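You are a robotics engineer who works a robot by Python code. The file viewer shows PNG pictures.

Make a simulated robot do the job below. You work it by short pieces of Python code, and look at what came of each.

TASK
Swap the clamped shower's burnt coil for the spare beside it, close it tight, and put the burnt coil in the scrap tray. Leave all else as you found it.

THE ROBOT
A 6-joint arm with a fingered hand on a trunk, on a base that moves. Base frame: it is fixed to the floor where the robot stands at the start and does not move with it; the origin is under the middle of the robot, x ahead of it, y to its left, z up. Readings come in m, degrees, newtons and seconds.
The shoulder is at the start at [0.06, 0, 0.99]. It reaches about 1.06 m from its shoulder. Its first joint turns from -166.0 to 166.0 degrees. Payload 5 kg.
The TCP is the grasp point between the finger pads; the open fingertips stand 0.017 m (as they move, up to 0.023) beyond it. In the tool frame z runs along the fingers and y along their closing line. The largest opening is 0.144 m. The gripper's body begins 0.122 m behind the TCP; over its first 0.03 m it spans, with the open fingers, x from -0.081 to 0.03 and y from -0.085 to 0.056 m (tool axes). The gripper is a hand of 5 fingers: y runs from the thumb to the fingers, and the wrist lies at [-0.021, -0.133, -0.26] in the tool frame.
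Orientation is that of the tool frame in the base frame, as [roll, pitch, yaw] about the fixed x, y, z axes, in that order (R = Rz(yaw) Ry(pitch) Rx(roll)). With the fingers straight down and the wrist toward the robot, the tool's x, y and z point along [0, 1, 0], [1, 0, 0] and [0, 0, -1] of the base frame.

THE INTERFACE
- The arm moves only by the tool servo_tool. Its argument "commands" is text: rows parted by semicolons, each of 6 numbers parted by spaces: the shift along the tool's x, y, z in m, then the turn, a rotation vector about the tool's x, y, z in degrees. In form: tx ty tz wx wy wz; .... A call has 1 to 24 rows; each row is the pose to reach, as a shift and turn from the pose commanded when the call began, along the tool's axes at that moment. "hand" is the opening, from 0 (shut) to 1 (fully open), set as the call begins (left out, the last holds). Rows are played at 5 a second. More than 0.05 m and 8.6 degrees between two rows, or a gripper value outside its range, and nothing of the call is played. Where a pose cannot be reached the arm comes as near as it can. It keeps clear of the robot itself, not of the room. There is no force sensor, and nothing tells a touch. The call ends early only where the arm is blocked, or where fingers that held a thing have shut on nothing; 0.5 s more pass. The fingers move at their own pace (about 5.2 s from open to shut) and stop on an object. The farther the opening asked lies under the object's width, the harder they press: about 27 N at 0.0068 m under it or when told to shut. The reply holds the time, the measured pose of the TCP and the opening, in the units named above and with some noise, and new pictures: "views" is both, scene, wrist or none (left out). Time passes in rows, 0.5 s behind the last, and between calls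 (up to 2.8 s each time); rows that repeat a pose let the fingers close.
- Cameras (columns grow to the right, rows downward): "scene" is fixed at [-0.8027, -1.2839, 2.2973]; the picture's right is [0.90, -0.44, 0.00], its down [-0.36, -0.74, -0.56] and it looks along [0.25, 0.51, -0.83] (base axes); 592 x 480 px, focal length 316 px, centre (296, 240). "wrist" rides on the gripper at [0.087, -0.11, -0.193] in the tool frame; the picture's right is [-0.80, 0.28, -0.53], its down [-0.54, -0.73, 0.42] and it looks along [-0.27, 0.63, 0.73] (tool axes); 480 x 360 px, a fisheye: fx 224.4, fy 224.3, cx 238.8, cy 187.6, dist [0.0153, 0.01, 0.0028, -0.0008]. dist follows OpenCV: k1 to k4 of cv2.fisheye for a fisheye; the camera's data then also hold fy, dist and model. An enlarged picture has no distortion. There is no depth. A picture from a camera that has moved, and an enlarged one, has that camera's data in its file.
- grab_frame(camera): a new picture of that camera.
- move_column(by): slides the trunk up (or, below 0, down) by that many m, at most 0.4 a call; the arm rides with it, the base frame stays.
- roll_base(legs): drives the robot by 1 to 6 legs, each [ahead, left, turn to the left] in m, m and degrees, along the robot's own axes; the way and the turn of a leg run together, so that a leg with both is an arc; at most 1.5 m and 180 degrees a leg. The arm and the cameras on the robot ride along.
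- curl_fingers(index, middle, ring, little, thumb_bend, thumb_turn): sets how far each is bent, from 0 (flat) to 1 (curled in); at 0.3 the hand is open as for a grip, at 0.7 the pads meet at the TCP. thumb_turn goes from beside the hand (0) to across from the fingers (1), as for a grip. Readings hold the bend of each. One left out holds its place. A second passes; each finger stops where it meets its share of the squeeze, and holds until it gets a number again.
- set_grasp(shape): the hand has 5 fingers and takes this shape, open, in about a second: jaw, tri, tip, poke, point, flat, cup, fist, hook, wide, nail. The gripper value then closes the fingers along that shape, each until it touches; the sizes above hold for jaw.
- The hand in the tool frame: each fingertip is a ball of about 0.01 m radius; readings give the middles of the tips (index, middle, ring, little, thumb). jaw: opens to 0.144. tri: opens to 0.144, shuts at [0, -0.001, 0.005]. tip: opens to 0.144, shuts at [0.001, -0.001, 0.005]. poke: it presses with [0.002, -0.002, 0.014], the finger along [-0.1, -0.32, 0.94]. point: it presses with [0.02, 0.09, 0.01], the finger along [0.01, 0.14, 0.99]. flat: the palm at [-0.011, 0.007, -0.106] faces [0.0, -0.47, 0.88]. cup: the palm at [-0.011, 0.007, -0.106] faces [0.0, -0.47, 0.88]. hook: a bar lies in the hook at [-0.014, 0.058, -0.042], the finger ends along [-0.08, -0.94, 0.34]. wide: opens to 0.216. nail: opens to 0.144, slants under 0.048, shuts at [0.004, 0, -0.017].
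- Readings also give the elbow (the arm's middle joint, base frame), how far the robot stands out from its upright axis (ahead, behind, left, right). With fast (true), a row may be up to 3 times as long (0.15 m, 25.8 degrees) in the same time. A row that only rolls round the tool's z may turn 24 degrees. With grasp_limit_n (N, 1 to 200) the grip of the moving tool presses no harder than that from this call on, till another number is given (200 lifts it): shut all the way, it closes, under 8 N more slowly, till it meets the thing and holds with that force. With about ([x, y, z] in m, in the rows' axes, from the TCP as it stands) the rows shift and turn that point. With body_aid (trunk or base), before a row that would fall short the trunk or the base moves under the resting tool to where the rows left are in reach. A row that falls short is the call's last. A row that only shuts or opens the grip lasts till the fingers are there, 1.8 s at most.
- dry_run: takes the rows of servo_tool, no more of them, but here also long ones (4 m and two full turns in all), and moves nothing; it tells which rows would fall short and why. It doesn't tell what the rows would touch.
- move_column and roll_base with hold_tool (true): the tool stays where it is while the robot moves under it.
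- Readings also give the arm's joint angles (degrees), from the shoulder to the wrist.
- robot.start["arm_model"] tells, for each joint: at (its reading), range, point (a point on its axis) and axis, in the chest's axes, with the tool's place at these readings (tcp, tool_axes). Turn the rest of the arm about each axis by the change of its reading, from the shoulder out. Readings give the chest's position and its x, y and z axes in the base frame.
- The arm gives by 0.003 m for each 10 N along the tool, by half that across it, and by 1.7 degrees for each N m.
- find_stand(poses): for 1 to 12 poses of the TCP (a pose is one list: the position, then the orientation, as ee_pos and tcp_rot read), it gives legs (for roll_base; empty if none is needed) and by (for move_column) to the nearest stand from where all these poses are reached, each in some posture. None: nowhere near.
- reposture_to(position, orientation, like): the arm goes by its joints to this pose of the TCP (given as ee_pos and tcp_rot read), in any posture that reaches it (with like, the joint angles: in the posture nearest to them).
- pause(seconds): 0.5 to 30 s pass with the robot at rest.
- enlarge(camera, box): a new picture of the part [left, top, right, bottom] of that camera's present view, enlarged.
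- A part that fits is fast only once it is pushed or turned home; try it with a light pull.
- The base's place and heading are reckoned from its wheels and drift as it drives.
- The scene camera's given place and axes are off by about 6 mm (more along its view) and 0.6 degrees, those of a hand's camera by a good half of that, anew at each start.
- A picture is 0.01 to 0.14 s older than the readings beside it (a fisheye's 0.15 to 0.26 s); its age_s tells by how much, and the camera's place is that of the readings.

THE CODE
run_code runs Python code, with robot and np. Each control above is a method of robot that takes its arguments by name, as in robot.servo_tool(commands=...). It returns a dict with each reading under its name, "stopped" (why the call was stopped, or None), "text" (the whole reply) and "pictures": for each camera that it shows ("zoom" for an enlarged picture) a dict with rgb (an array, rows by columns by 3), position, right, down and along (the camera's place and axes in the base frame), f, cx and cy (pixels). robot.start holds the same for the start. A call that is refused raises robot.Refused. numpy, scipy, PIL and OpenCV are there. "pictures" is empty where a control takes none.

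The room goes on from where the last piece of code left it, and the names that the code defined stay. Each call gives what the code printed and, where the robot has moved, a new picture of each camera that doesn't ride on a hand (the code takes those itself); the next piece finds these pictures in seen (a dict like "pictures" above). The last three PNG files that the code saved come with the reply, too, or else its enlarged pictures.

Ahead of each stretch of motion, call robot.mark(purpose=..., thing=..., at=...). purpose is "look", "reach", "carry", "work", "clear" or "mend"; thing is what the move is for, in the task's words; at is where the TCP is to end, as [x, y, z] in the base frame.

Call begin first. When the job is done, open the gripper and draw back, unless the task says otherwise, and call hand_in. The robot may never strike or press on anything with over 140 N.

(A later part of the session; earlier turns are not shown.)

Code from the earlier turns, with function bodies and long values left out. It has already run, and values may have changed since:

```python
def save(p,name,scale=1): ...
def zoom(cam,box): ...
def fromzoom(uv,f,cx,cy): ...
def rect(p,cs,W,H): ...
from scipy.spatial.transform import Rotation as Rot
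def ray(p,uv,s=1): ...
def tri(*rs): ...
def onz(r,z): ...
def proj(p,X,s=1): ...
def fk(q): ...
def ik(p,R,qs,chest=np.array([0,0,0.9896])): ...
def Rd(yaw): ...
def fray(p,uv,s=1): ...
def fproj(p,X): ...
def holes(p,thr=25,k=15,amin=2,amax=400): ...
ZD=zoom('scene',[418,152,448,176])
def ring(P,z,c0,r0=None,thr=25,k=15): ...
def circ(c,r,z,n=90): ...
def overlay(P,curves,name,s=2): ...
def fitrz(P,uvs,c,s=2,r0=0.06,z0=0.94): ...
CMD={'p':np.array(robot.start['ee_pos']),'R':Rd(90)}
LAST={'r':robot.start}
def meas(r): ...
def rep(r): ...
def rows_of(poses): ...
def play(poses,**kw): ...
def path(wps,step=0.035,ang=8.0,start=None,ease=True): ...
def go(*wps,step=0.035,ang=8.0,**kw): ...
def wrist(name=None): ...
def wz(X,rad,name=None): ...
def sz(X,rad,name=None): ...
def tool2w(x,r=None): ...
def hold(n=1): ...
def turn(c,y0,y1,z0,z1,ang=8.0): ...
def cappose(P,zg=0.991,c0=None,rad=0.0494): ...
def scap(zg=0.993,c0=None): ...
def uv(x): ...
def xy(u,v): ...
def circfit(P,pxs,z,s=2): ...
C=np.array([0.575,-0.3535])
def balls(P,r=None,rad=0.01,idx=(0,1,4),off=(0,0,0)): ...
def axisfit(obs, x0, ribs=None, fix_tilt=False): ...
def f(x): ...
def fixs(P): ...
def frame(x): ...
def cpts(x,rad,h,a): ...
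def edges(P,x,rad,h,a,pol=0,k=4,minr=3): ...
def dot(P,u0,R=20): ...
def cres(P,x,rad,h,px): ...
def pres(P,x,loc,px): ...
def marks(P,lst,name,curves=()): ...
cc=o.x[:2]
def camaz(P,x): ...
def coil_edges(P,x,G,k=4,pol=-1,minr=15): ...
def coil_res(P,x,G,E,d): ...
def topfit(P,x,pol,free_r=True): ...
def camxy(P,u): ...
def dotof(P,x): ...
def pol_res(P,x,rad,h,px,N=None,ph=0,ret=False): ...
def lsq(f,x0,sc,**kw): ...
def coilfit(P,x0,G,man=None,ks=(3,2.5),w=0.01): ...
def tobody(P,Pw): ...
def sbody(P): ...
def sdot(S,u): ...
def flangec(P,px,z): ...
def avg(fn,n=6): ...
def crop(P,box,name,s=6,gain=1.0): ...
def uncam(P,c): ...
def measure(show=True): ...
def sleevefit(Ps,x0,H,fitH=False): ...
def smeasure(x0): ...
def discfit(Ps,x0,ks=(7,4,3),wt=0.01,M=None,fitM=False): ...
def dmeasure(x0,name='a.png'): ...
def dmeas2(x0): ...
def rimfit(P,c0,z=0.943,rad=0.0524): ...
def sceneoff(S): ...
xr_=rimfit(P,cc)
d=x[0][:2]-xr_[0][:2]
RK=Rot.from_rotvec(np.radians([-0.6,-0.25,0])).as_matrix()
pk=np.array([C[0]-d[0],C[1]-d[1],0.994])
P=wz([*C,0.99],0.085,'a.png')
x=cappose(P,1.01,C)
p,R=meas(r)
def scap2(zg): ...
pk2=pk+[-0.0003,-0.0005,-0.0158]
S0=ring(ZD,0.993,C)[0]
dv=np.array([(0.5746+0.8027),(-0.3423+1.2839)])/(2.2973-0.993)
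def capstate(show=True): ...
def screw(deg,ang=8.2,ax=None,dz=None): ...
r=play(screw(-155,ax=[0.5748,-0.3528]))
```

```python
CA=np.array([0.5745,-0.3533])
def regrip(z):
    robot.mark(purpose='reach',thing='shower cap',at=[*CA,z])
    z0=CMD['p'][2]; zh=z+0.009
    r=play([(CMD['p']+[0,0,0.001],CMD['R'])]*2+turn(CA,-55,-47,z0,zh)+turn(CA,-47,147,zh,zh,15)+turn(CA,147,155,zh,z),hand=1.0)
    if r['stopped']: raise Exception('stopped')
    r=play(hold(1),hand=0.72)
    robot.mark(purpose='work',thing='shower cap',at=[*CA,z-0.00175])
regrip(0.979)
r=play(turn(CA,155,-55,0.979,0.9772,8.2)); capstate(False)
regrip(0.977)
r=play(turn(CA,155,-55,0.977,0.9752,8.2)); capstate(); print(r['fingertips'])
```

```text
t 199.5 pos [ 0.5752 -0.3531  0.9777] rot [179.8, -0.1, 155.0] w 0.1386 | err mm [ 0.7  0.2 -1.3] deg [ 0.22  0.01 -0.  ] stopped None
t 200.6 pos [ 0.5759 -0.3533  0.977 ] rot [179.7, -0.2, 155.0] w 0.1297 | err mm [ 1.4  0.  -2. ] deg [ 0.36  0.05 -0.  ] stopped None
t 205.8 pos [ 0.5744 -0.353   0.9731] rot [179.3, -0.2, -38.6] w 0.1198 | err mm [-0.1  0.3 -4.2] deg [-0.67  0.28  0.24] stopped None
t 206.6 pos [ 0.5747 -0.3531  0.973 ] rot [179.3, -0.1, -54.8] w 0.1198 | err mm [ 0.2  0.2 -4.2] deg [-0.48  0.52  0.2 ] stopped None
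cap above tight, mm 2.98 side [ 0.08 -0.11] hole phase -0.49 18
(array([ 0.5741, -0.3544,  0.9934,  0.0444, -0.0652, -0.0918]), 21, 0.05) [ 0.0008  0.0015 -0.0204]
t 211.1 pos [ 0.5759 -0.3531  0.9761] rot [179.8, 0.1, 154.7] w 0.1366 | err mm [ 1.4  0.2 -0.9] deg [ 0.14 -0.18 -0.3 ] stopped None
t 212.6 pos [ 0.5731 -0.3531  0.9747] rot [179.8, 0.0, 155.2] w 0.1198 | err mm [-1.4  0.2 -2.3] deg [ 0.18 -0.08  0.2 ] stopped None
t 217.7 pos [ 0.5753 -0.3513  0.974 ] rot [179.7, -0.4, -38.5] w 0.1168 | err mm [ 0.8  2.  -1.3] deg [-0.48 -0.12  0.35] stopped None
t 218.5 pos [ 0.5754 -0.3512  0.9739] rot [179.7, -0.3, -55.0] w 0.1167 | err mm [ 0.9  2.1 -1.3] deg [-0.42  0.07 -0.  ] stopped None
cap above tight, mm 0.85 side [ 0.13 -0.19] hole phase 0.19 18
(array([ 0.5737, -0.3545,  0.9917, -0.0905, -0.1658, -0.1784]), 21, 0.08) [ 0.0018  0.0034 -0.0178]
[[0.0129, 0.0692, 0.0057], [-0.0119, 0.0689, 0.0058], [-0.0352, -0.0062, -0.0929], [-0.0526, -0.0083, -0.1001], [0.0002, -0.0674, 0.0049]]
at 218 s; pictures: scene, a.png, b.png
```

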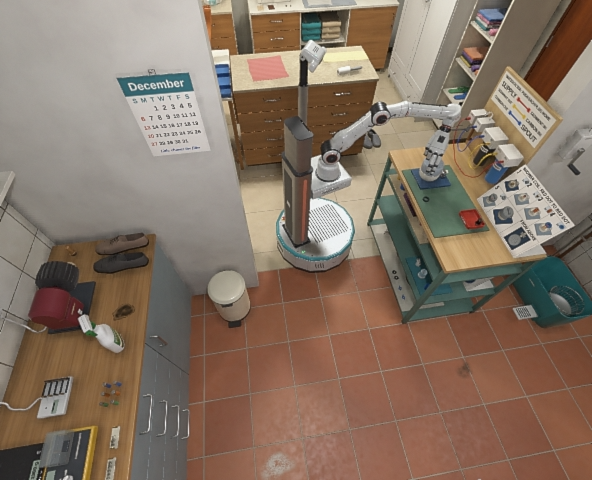

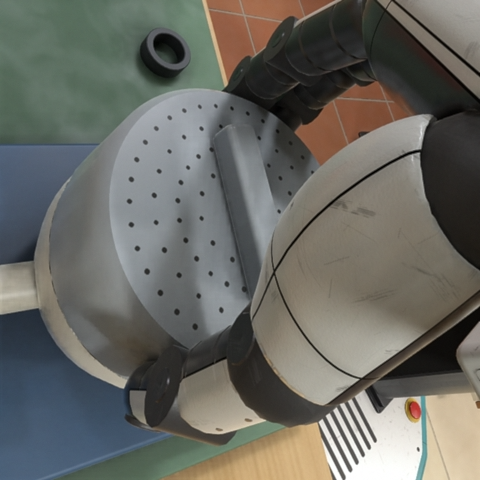

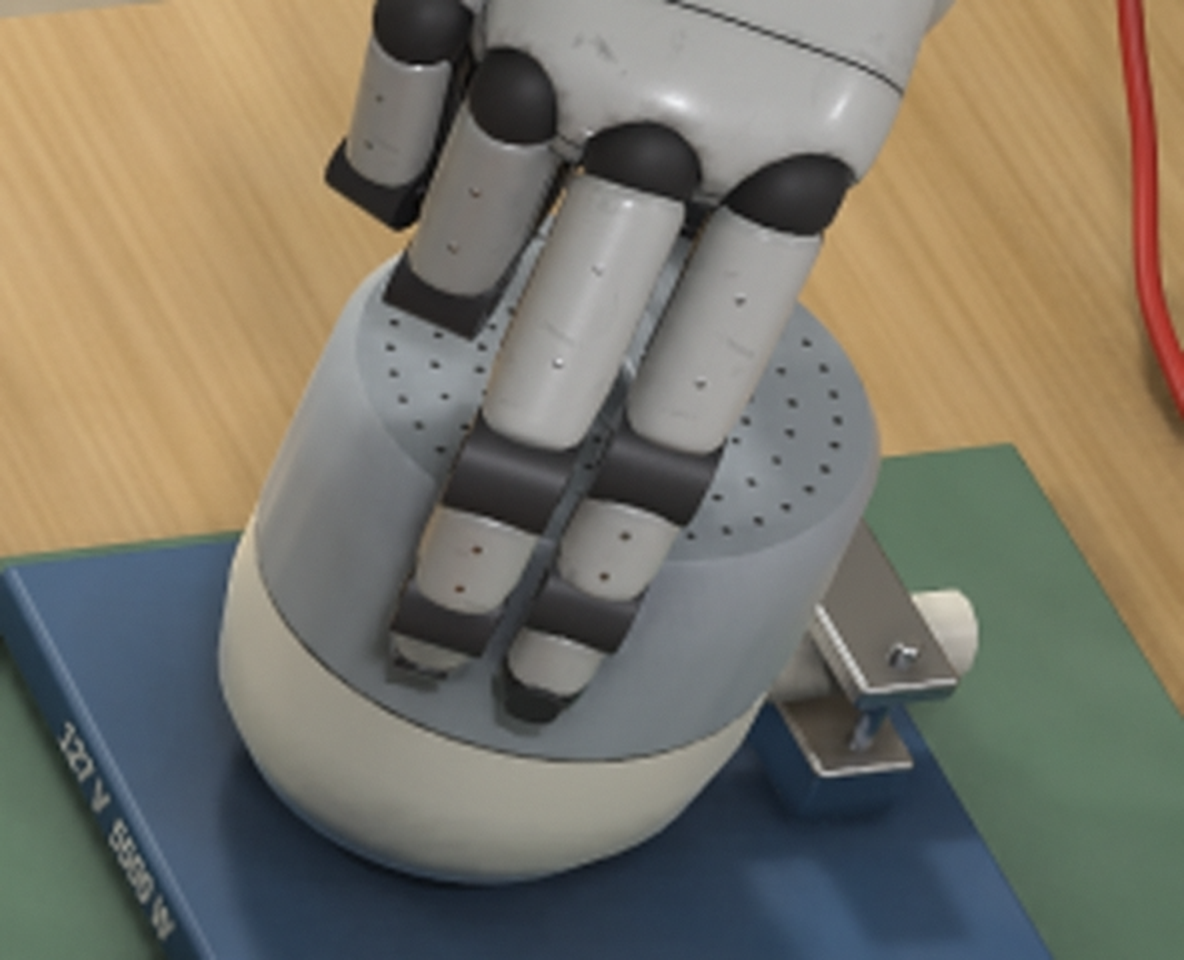

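```python
robot.mark(purpose='reach',thing='shower cap',at=[*CA,0.975])
r=play([(CMD['p']+[0,0,0.001],CMD['R'])]*2+turn(CA,-55,-47,0.976,0.984)+turn(CA,-47,137,0.984,0.984,15)+turn(CA,137,145,0.984,0.975),hand=1.0)
r=play(hold(2),hand=0.70); capstate(False); print(r['fingertips'])
robot.mark(purpose='work',thing='shower cap',at=[*CA,0.9735])
r=play(turn(CA,145,40,0.975,0.974,8.2)); capstate(); print(r['fingertips'])
```

```text
t 222.8 pos [ 0.5751 -0.352   0.9741] rot [179.7, 0.1, 145.0] w 0.1375 | err mm [ 0.6  1.3 -0.9] deg [ 0.19 -0.25  0.  ] stopped None
t 224.4 pos [ 0.5748 -0.3541  0.9741] rot [179.9, 0.0, 145.0] w 0.1142 | err mm [ 0.3 -0.8 -0.9] deg [ 0.08 -0.06  0.  ] stopped None
cap above tight, mm 1.2 side [ 0.01 -0.02] hole phase -0.57 26
(array([ 0.5755, -0.3517,  0.9919,  0.0256,  0.1734, -0.1617]), 22, 0.07) [ 0.0008  0.0024 -0.0178]
[[0.0119, 0.0671, 0.0055], [-0.0122, 0.0682, 0.0059], [-0.0352, -0.0089, -0.0883], [-0.0521, -0.0093, -0.0963], [-0.0003, -0.0675, 0.0043]]
t 227.5 pos [ 0.5726 -0.3518  0.9742] rot [179.7, -0.3, 40.0] w 0.1122 | err mm [-1.9  1.5  0.2] deg [-0.04 -0.42 -0.  ] stopped None
cap above tight, mm 0.35 side [ 0.05 -0.07] hole phase 4.29 30
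(array([ 0.5764, -0.3538,  0.9919, -0.1304,  0.0799,  4.4485]), 24, 0.08) [ 0.0018  0.0041 -0.0177]
[[0.0108, 0.0683, 0.006], [-0.013, 0.0678, 0.0053], [-0.0347, -0.0062, -0.0932], [-0.0525, -0.0082, -0.0995], [0.0016, -0.0671, 0.0036]]
at 227 s; pictures: scene, a.png, b.png
```

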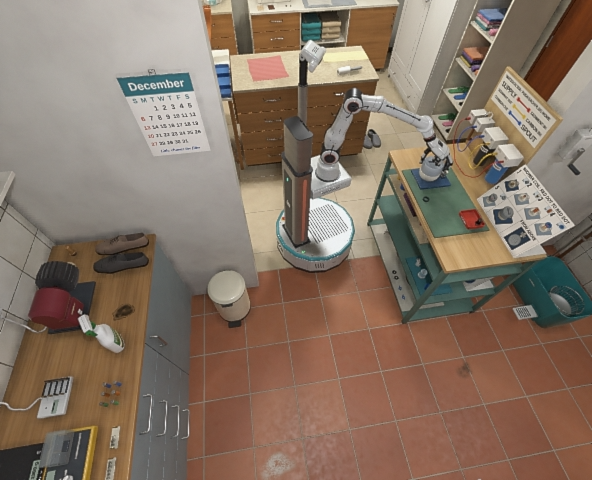

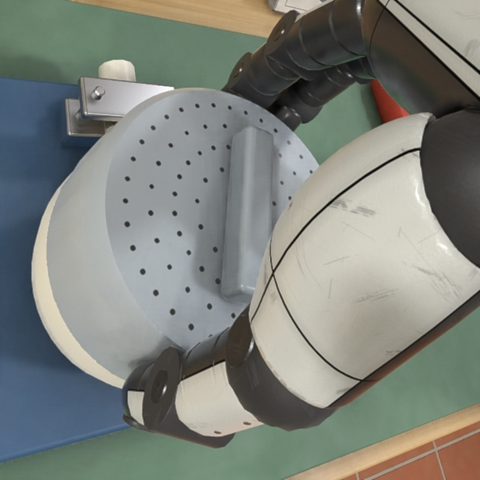

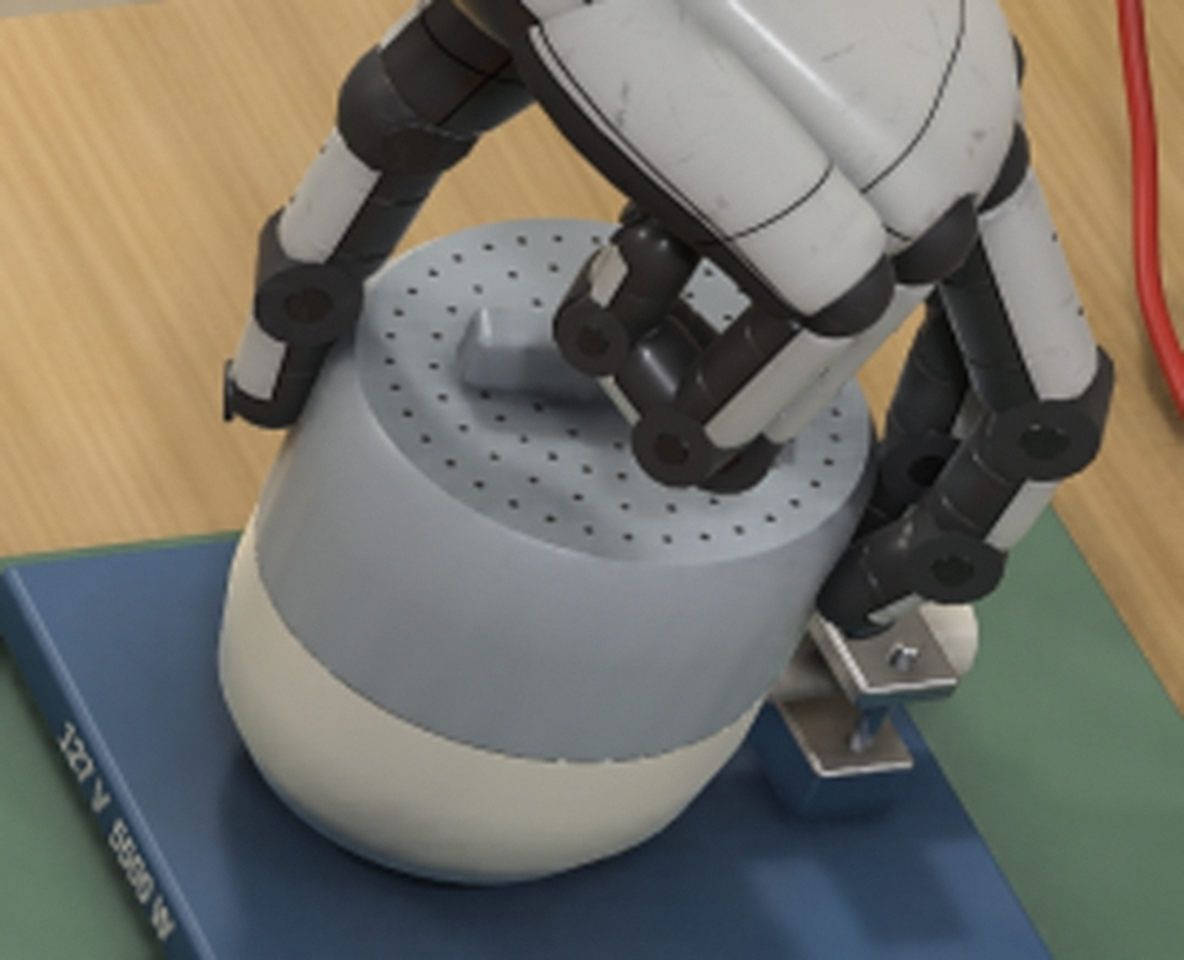

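```python
r=play(turn(CA,40,10,0.974,0.9738,6)+turn(CA,10,-2,0.9738,0.9737,3)); capstate(False); print(r['fingertips'])
```

```text
t 229.5 pos [ 0.5736 -0.3523  0.9726] rot [179.8, -0.1, -0.6] w 0.1146 | err mm [-0.9  1.  -1.1] deg [-0.2 -0.1  1.4] stopped None
cap above tight, mm -0.08 side [ 0.06 -0.08] hole phase -3.91 22
(array([ 0.5755, -0.3545,  0.9898,  0.0842, -0.1253, -3.8638]), 23, 0.08) [ 0.0019  0.0023 -0.0172]
[[0.0131, 0.067, 0.0061], [-0.0118, 0.0678, 0.0057], [-0.0347, -0.0062, -0.0932], [-0.0525, -0.0082, -0.0995], [-0.003, -0.0669, 0.0045]]
at 230 s; pictures: scene, 488_zoom.png, 490_zoom.png
```

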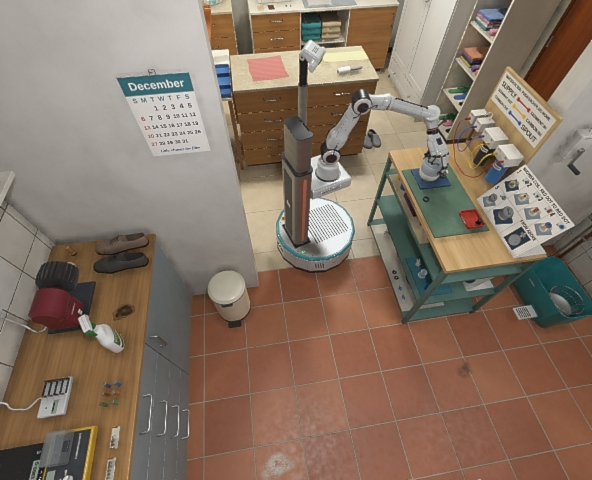

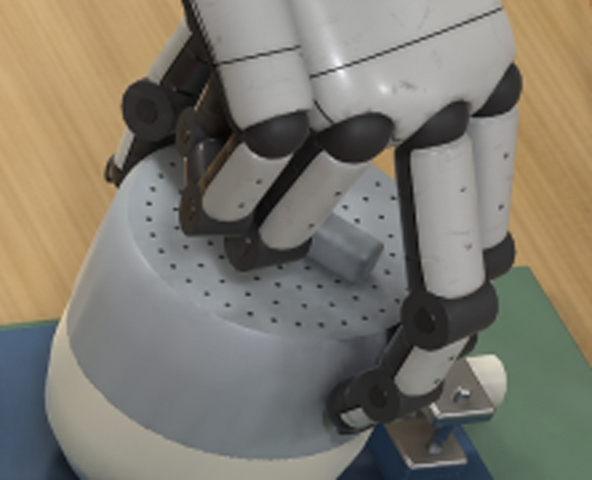

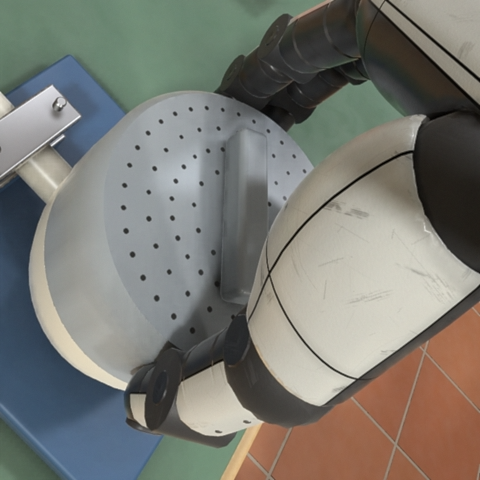

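```python
r=play(turn(CA,-2,-7,0.9737,0.9737,1.7)+[(np.array([*CA,0.9737]),Rd(-7))]); capstate(False); print(r['fingertips'])
```

```text
t 230.5 pos [ 0.5741 -0.3522  0.9724] rot [179.7, -0.3, -4.5] w 0.1125 | err mm [-0.4  1.1 -1.3] deg [-0.33 -0.27  2.5 ] stopped None
cap above tight, mm 0.01 side [ 0.07 -0.11] hole phase 3.01 21
(array([ 0.5742, -0.354 ,  0.9907, -0.0581, -0.2093,  3.3494]), 22, 0.07) [ 0.0004  0.0019 -0.0183]
[[0.0131, 0.067, 0.0061], [-0.011, 0.0687, 0.0062], [-0.0347, -0.0062, -0.0932], [-0.0525, -0.0082, -0.0995], [-0.0033, -0.0668, 0.0038]]
at 231 s; pictures: scene, 493_zoom.png, 495_zoom.png
```

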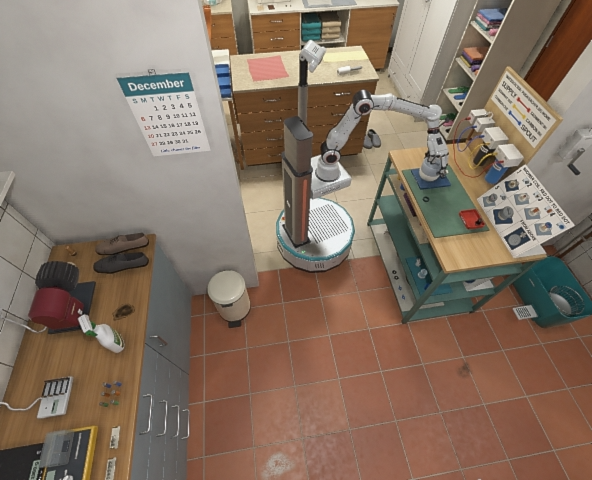

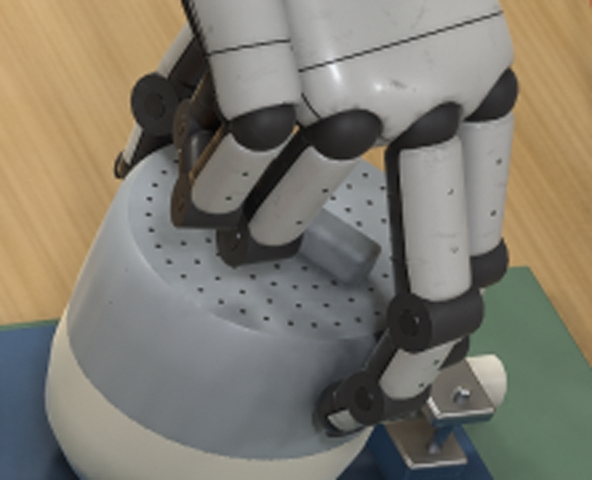

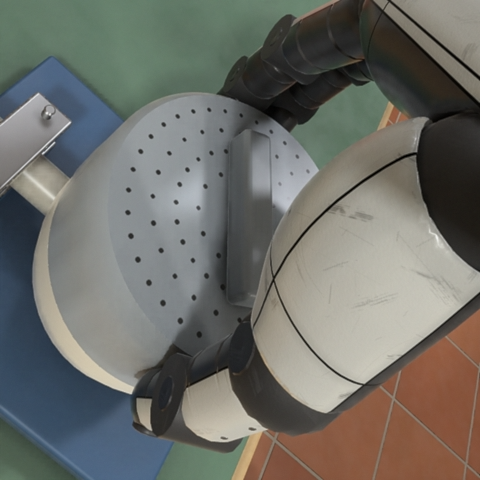

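```python
r=play(turn(CA,-7,-9.5,0.9737,0.9737,1.3)+[(np.array([*CA,0.9737]),Rd(-9.5))]); capstate(False); print(r['fingertips'])
```

```text
t 231.7 pos [ 0.5742 -0.3518  0.9729] rot [179.8, -0.2, -6.1] w 0.1115 | err mm [-0.3  1.5 -0.8] deg [-0.23 -0.17  3.4 ] stopped None
cap above tight, mm 0.07 side [ 0.14 -0.2 ] hole phase 2.93 18
(array([ 0.5744, -0.3533,  0.9912,  0.1709, -0.0674,  3.3107]), 23, 0.09) [ 0.0004  0.0015 -0.0183]
[[0.0138, 0.0677, 0.0057], [-0.0126, 0.0683, 0.0047], [-0.0347, -0.0062, -0.0932], [-0.0525, -0.0082, -0.0995], [-0.0047, -0.067, 0.0044]]
at 232 s; pictures: scene, 498_zoom.png, 500_zoom.png
```

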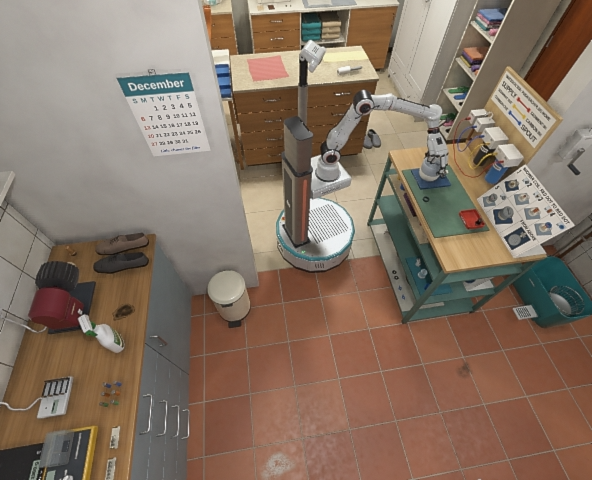

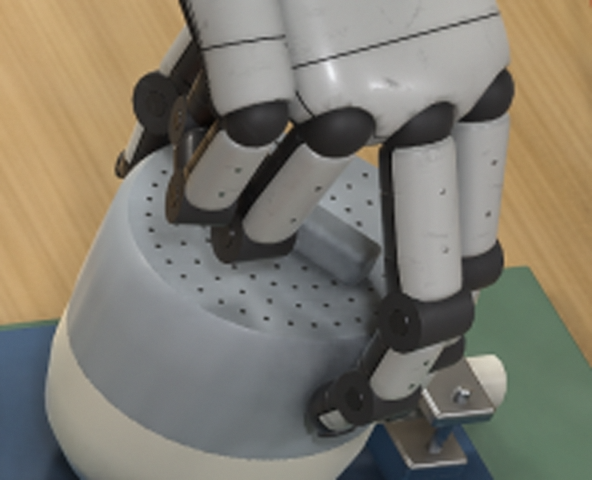

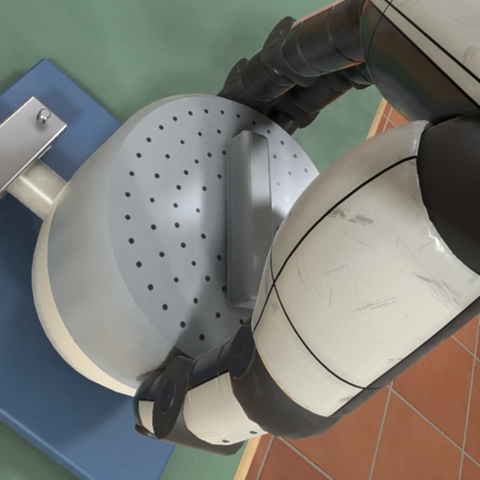

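```python
robot.mark(purpose='clear',thing='shower cap',at=[0.42,-0.36,1.13])
r=play([(np.array([*CA,0.9737]),Rd(-5.5))]*2,hand=1.0); print(r['fingertips'])
r=go(([*CA,1.04],-5.5,0.022),([0.55,-0.355,1.085],2),([0.42,-0.36,1.13],30))
S=sz([*C,0.993],0.07); c,rr,h,ang=ring(S,0.993,C); print((c-S0)*1000,np.degrees(np.angle(np.exp(1j*np.radians(ang*36)).mean()))/36,len(h))
save(zoom('scene',[385,140,505,245]),'a.png',2); save(zoom('scene',[370,90,590,280]),'b.png'); wrist('w.png');
```

```text
t 233.4 pos [ 0.5741 -0.3535  0.9732] rot [-180.0, 0.0, -5.3] w 0.1397 | err mm [-0.4 -0.2 -0.5] deg [ 0.  -0.   0.2] stopped None
[[0.0127, 0.0812, 0.0048], [-0.0133, 0.0819, 0.0058], [-0.0356, -0.0099, -0.0795], [-0.0515, -0.0114, -0.0888], [-0.0007, -0.0835, 0.0032]]
t 236.5 pos [ 0.4197 -0.3603  1.1286] rot [-179.8, 0.1, 30.3] w 0.1399 | err mm [-0.3 -0.3 -1.4] deg [0.12 0.19 0.3 ] stopped None
[-0.0318 -0.0303] 2.987498373058987 32
at 237 s; pictures: scene, a.png, b.png, w.png
```

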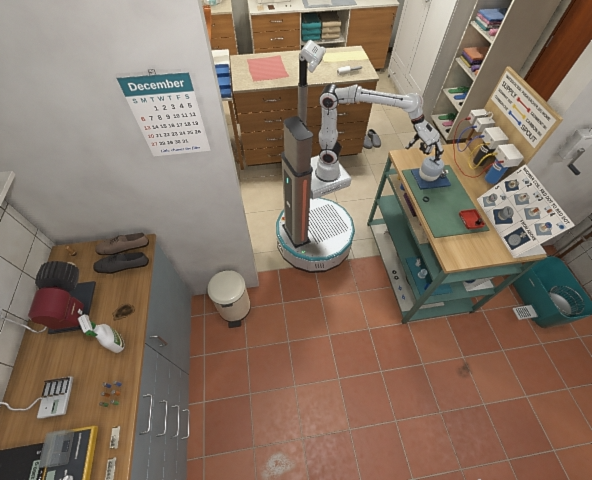

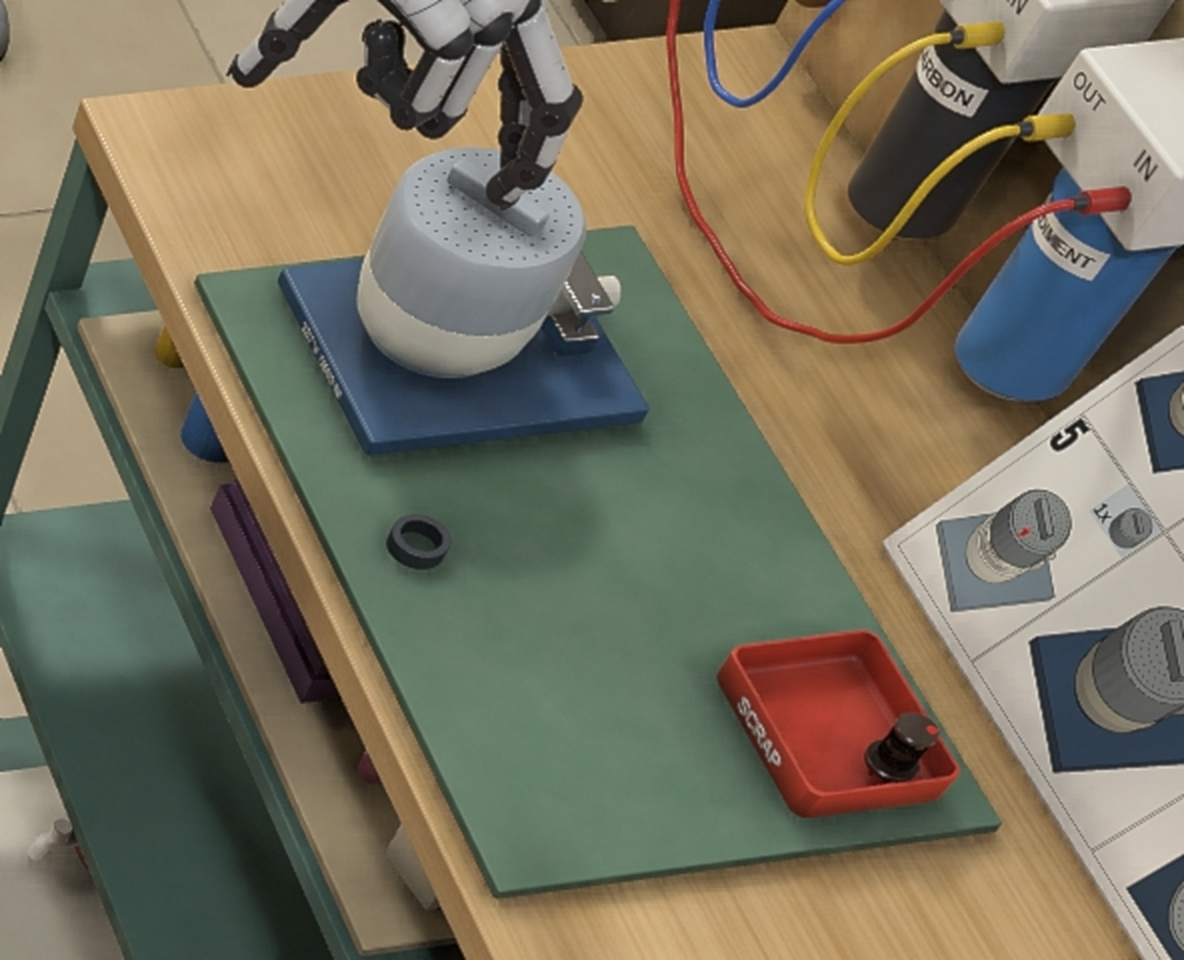

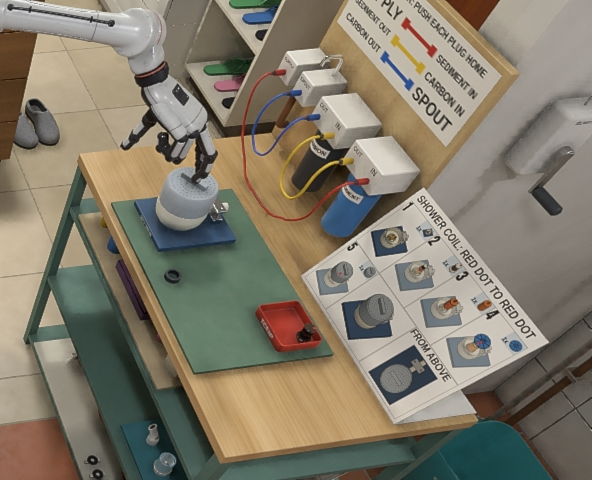

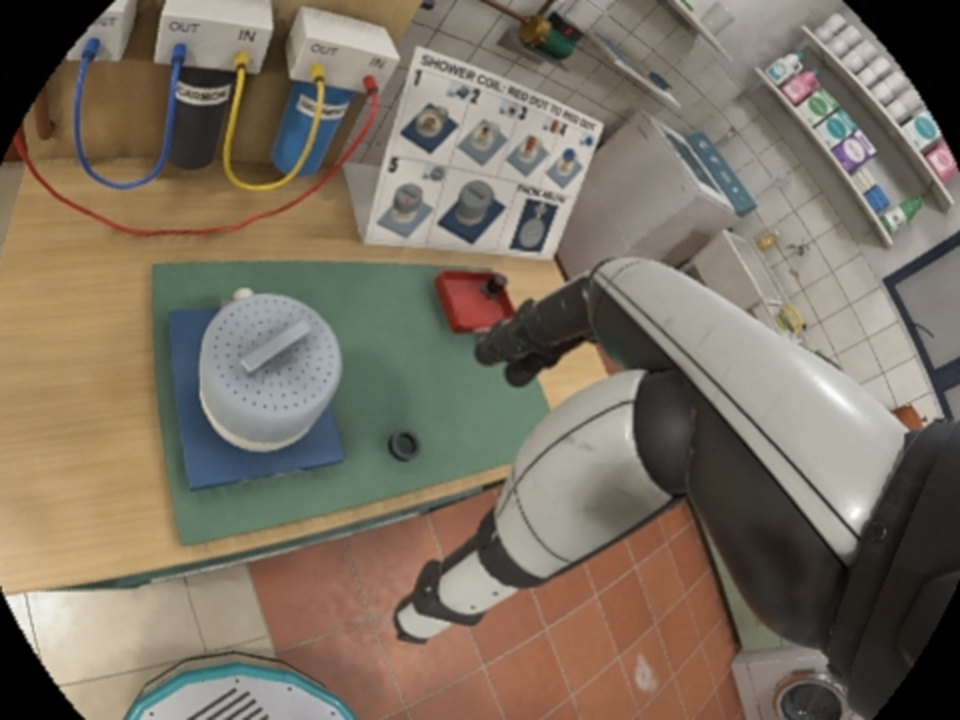

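Request:
hand_in()

```text
Handed in.
```

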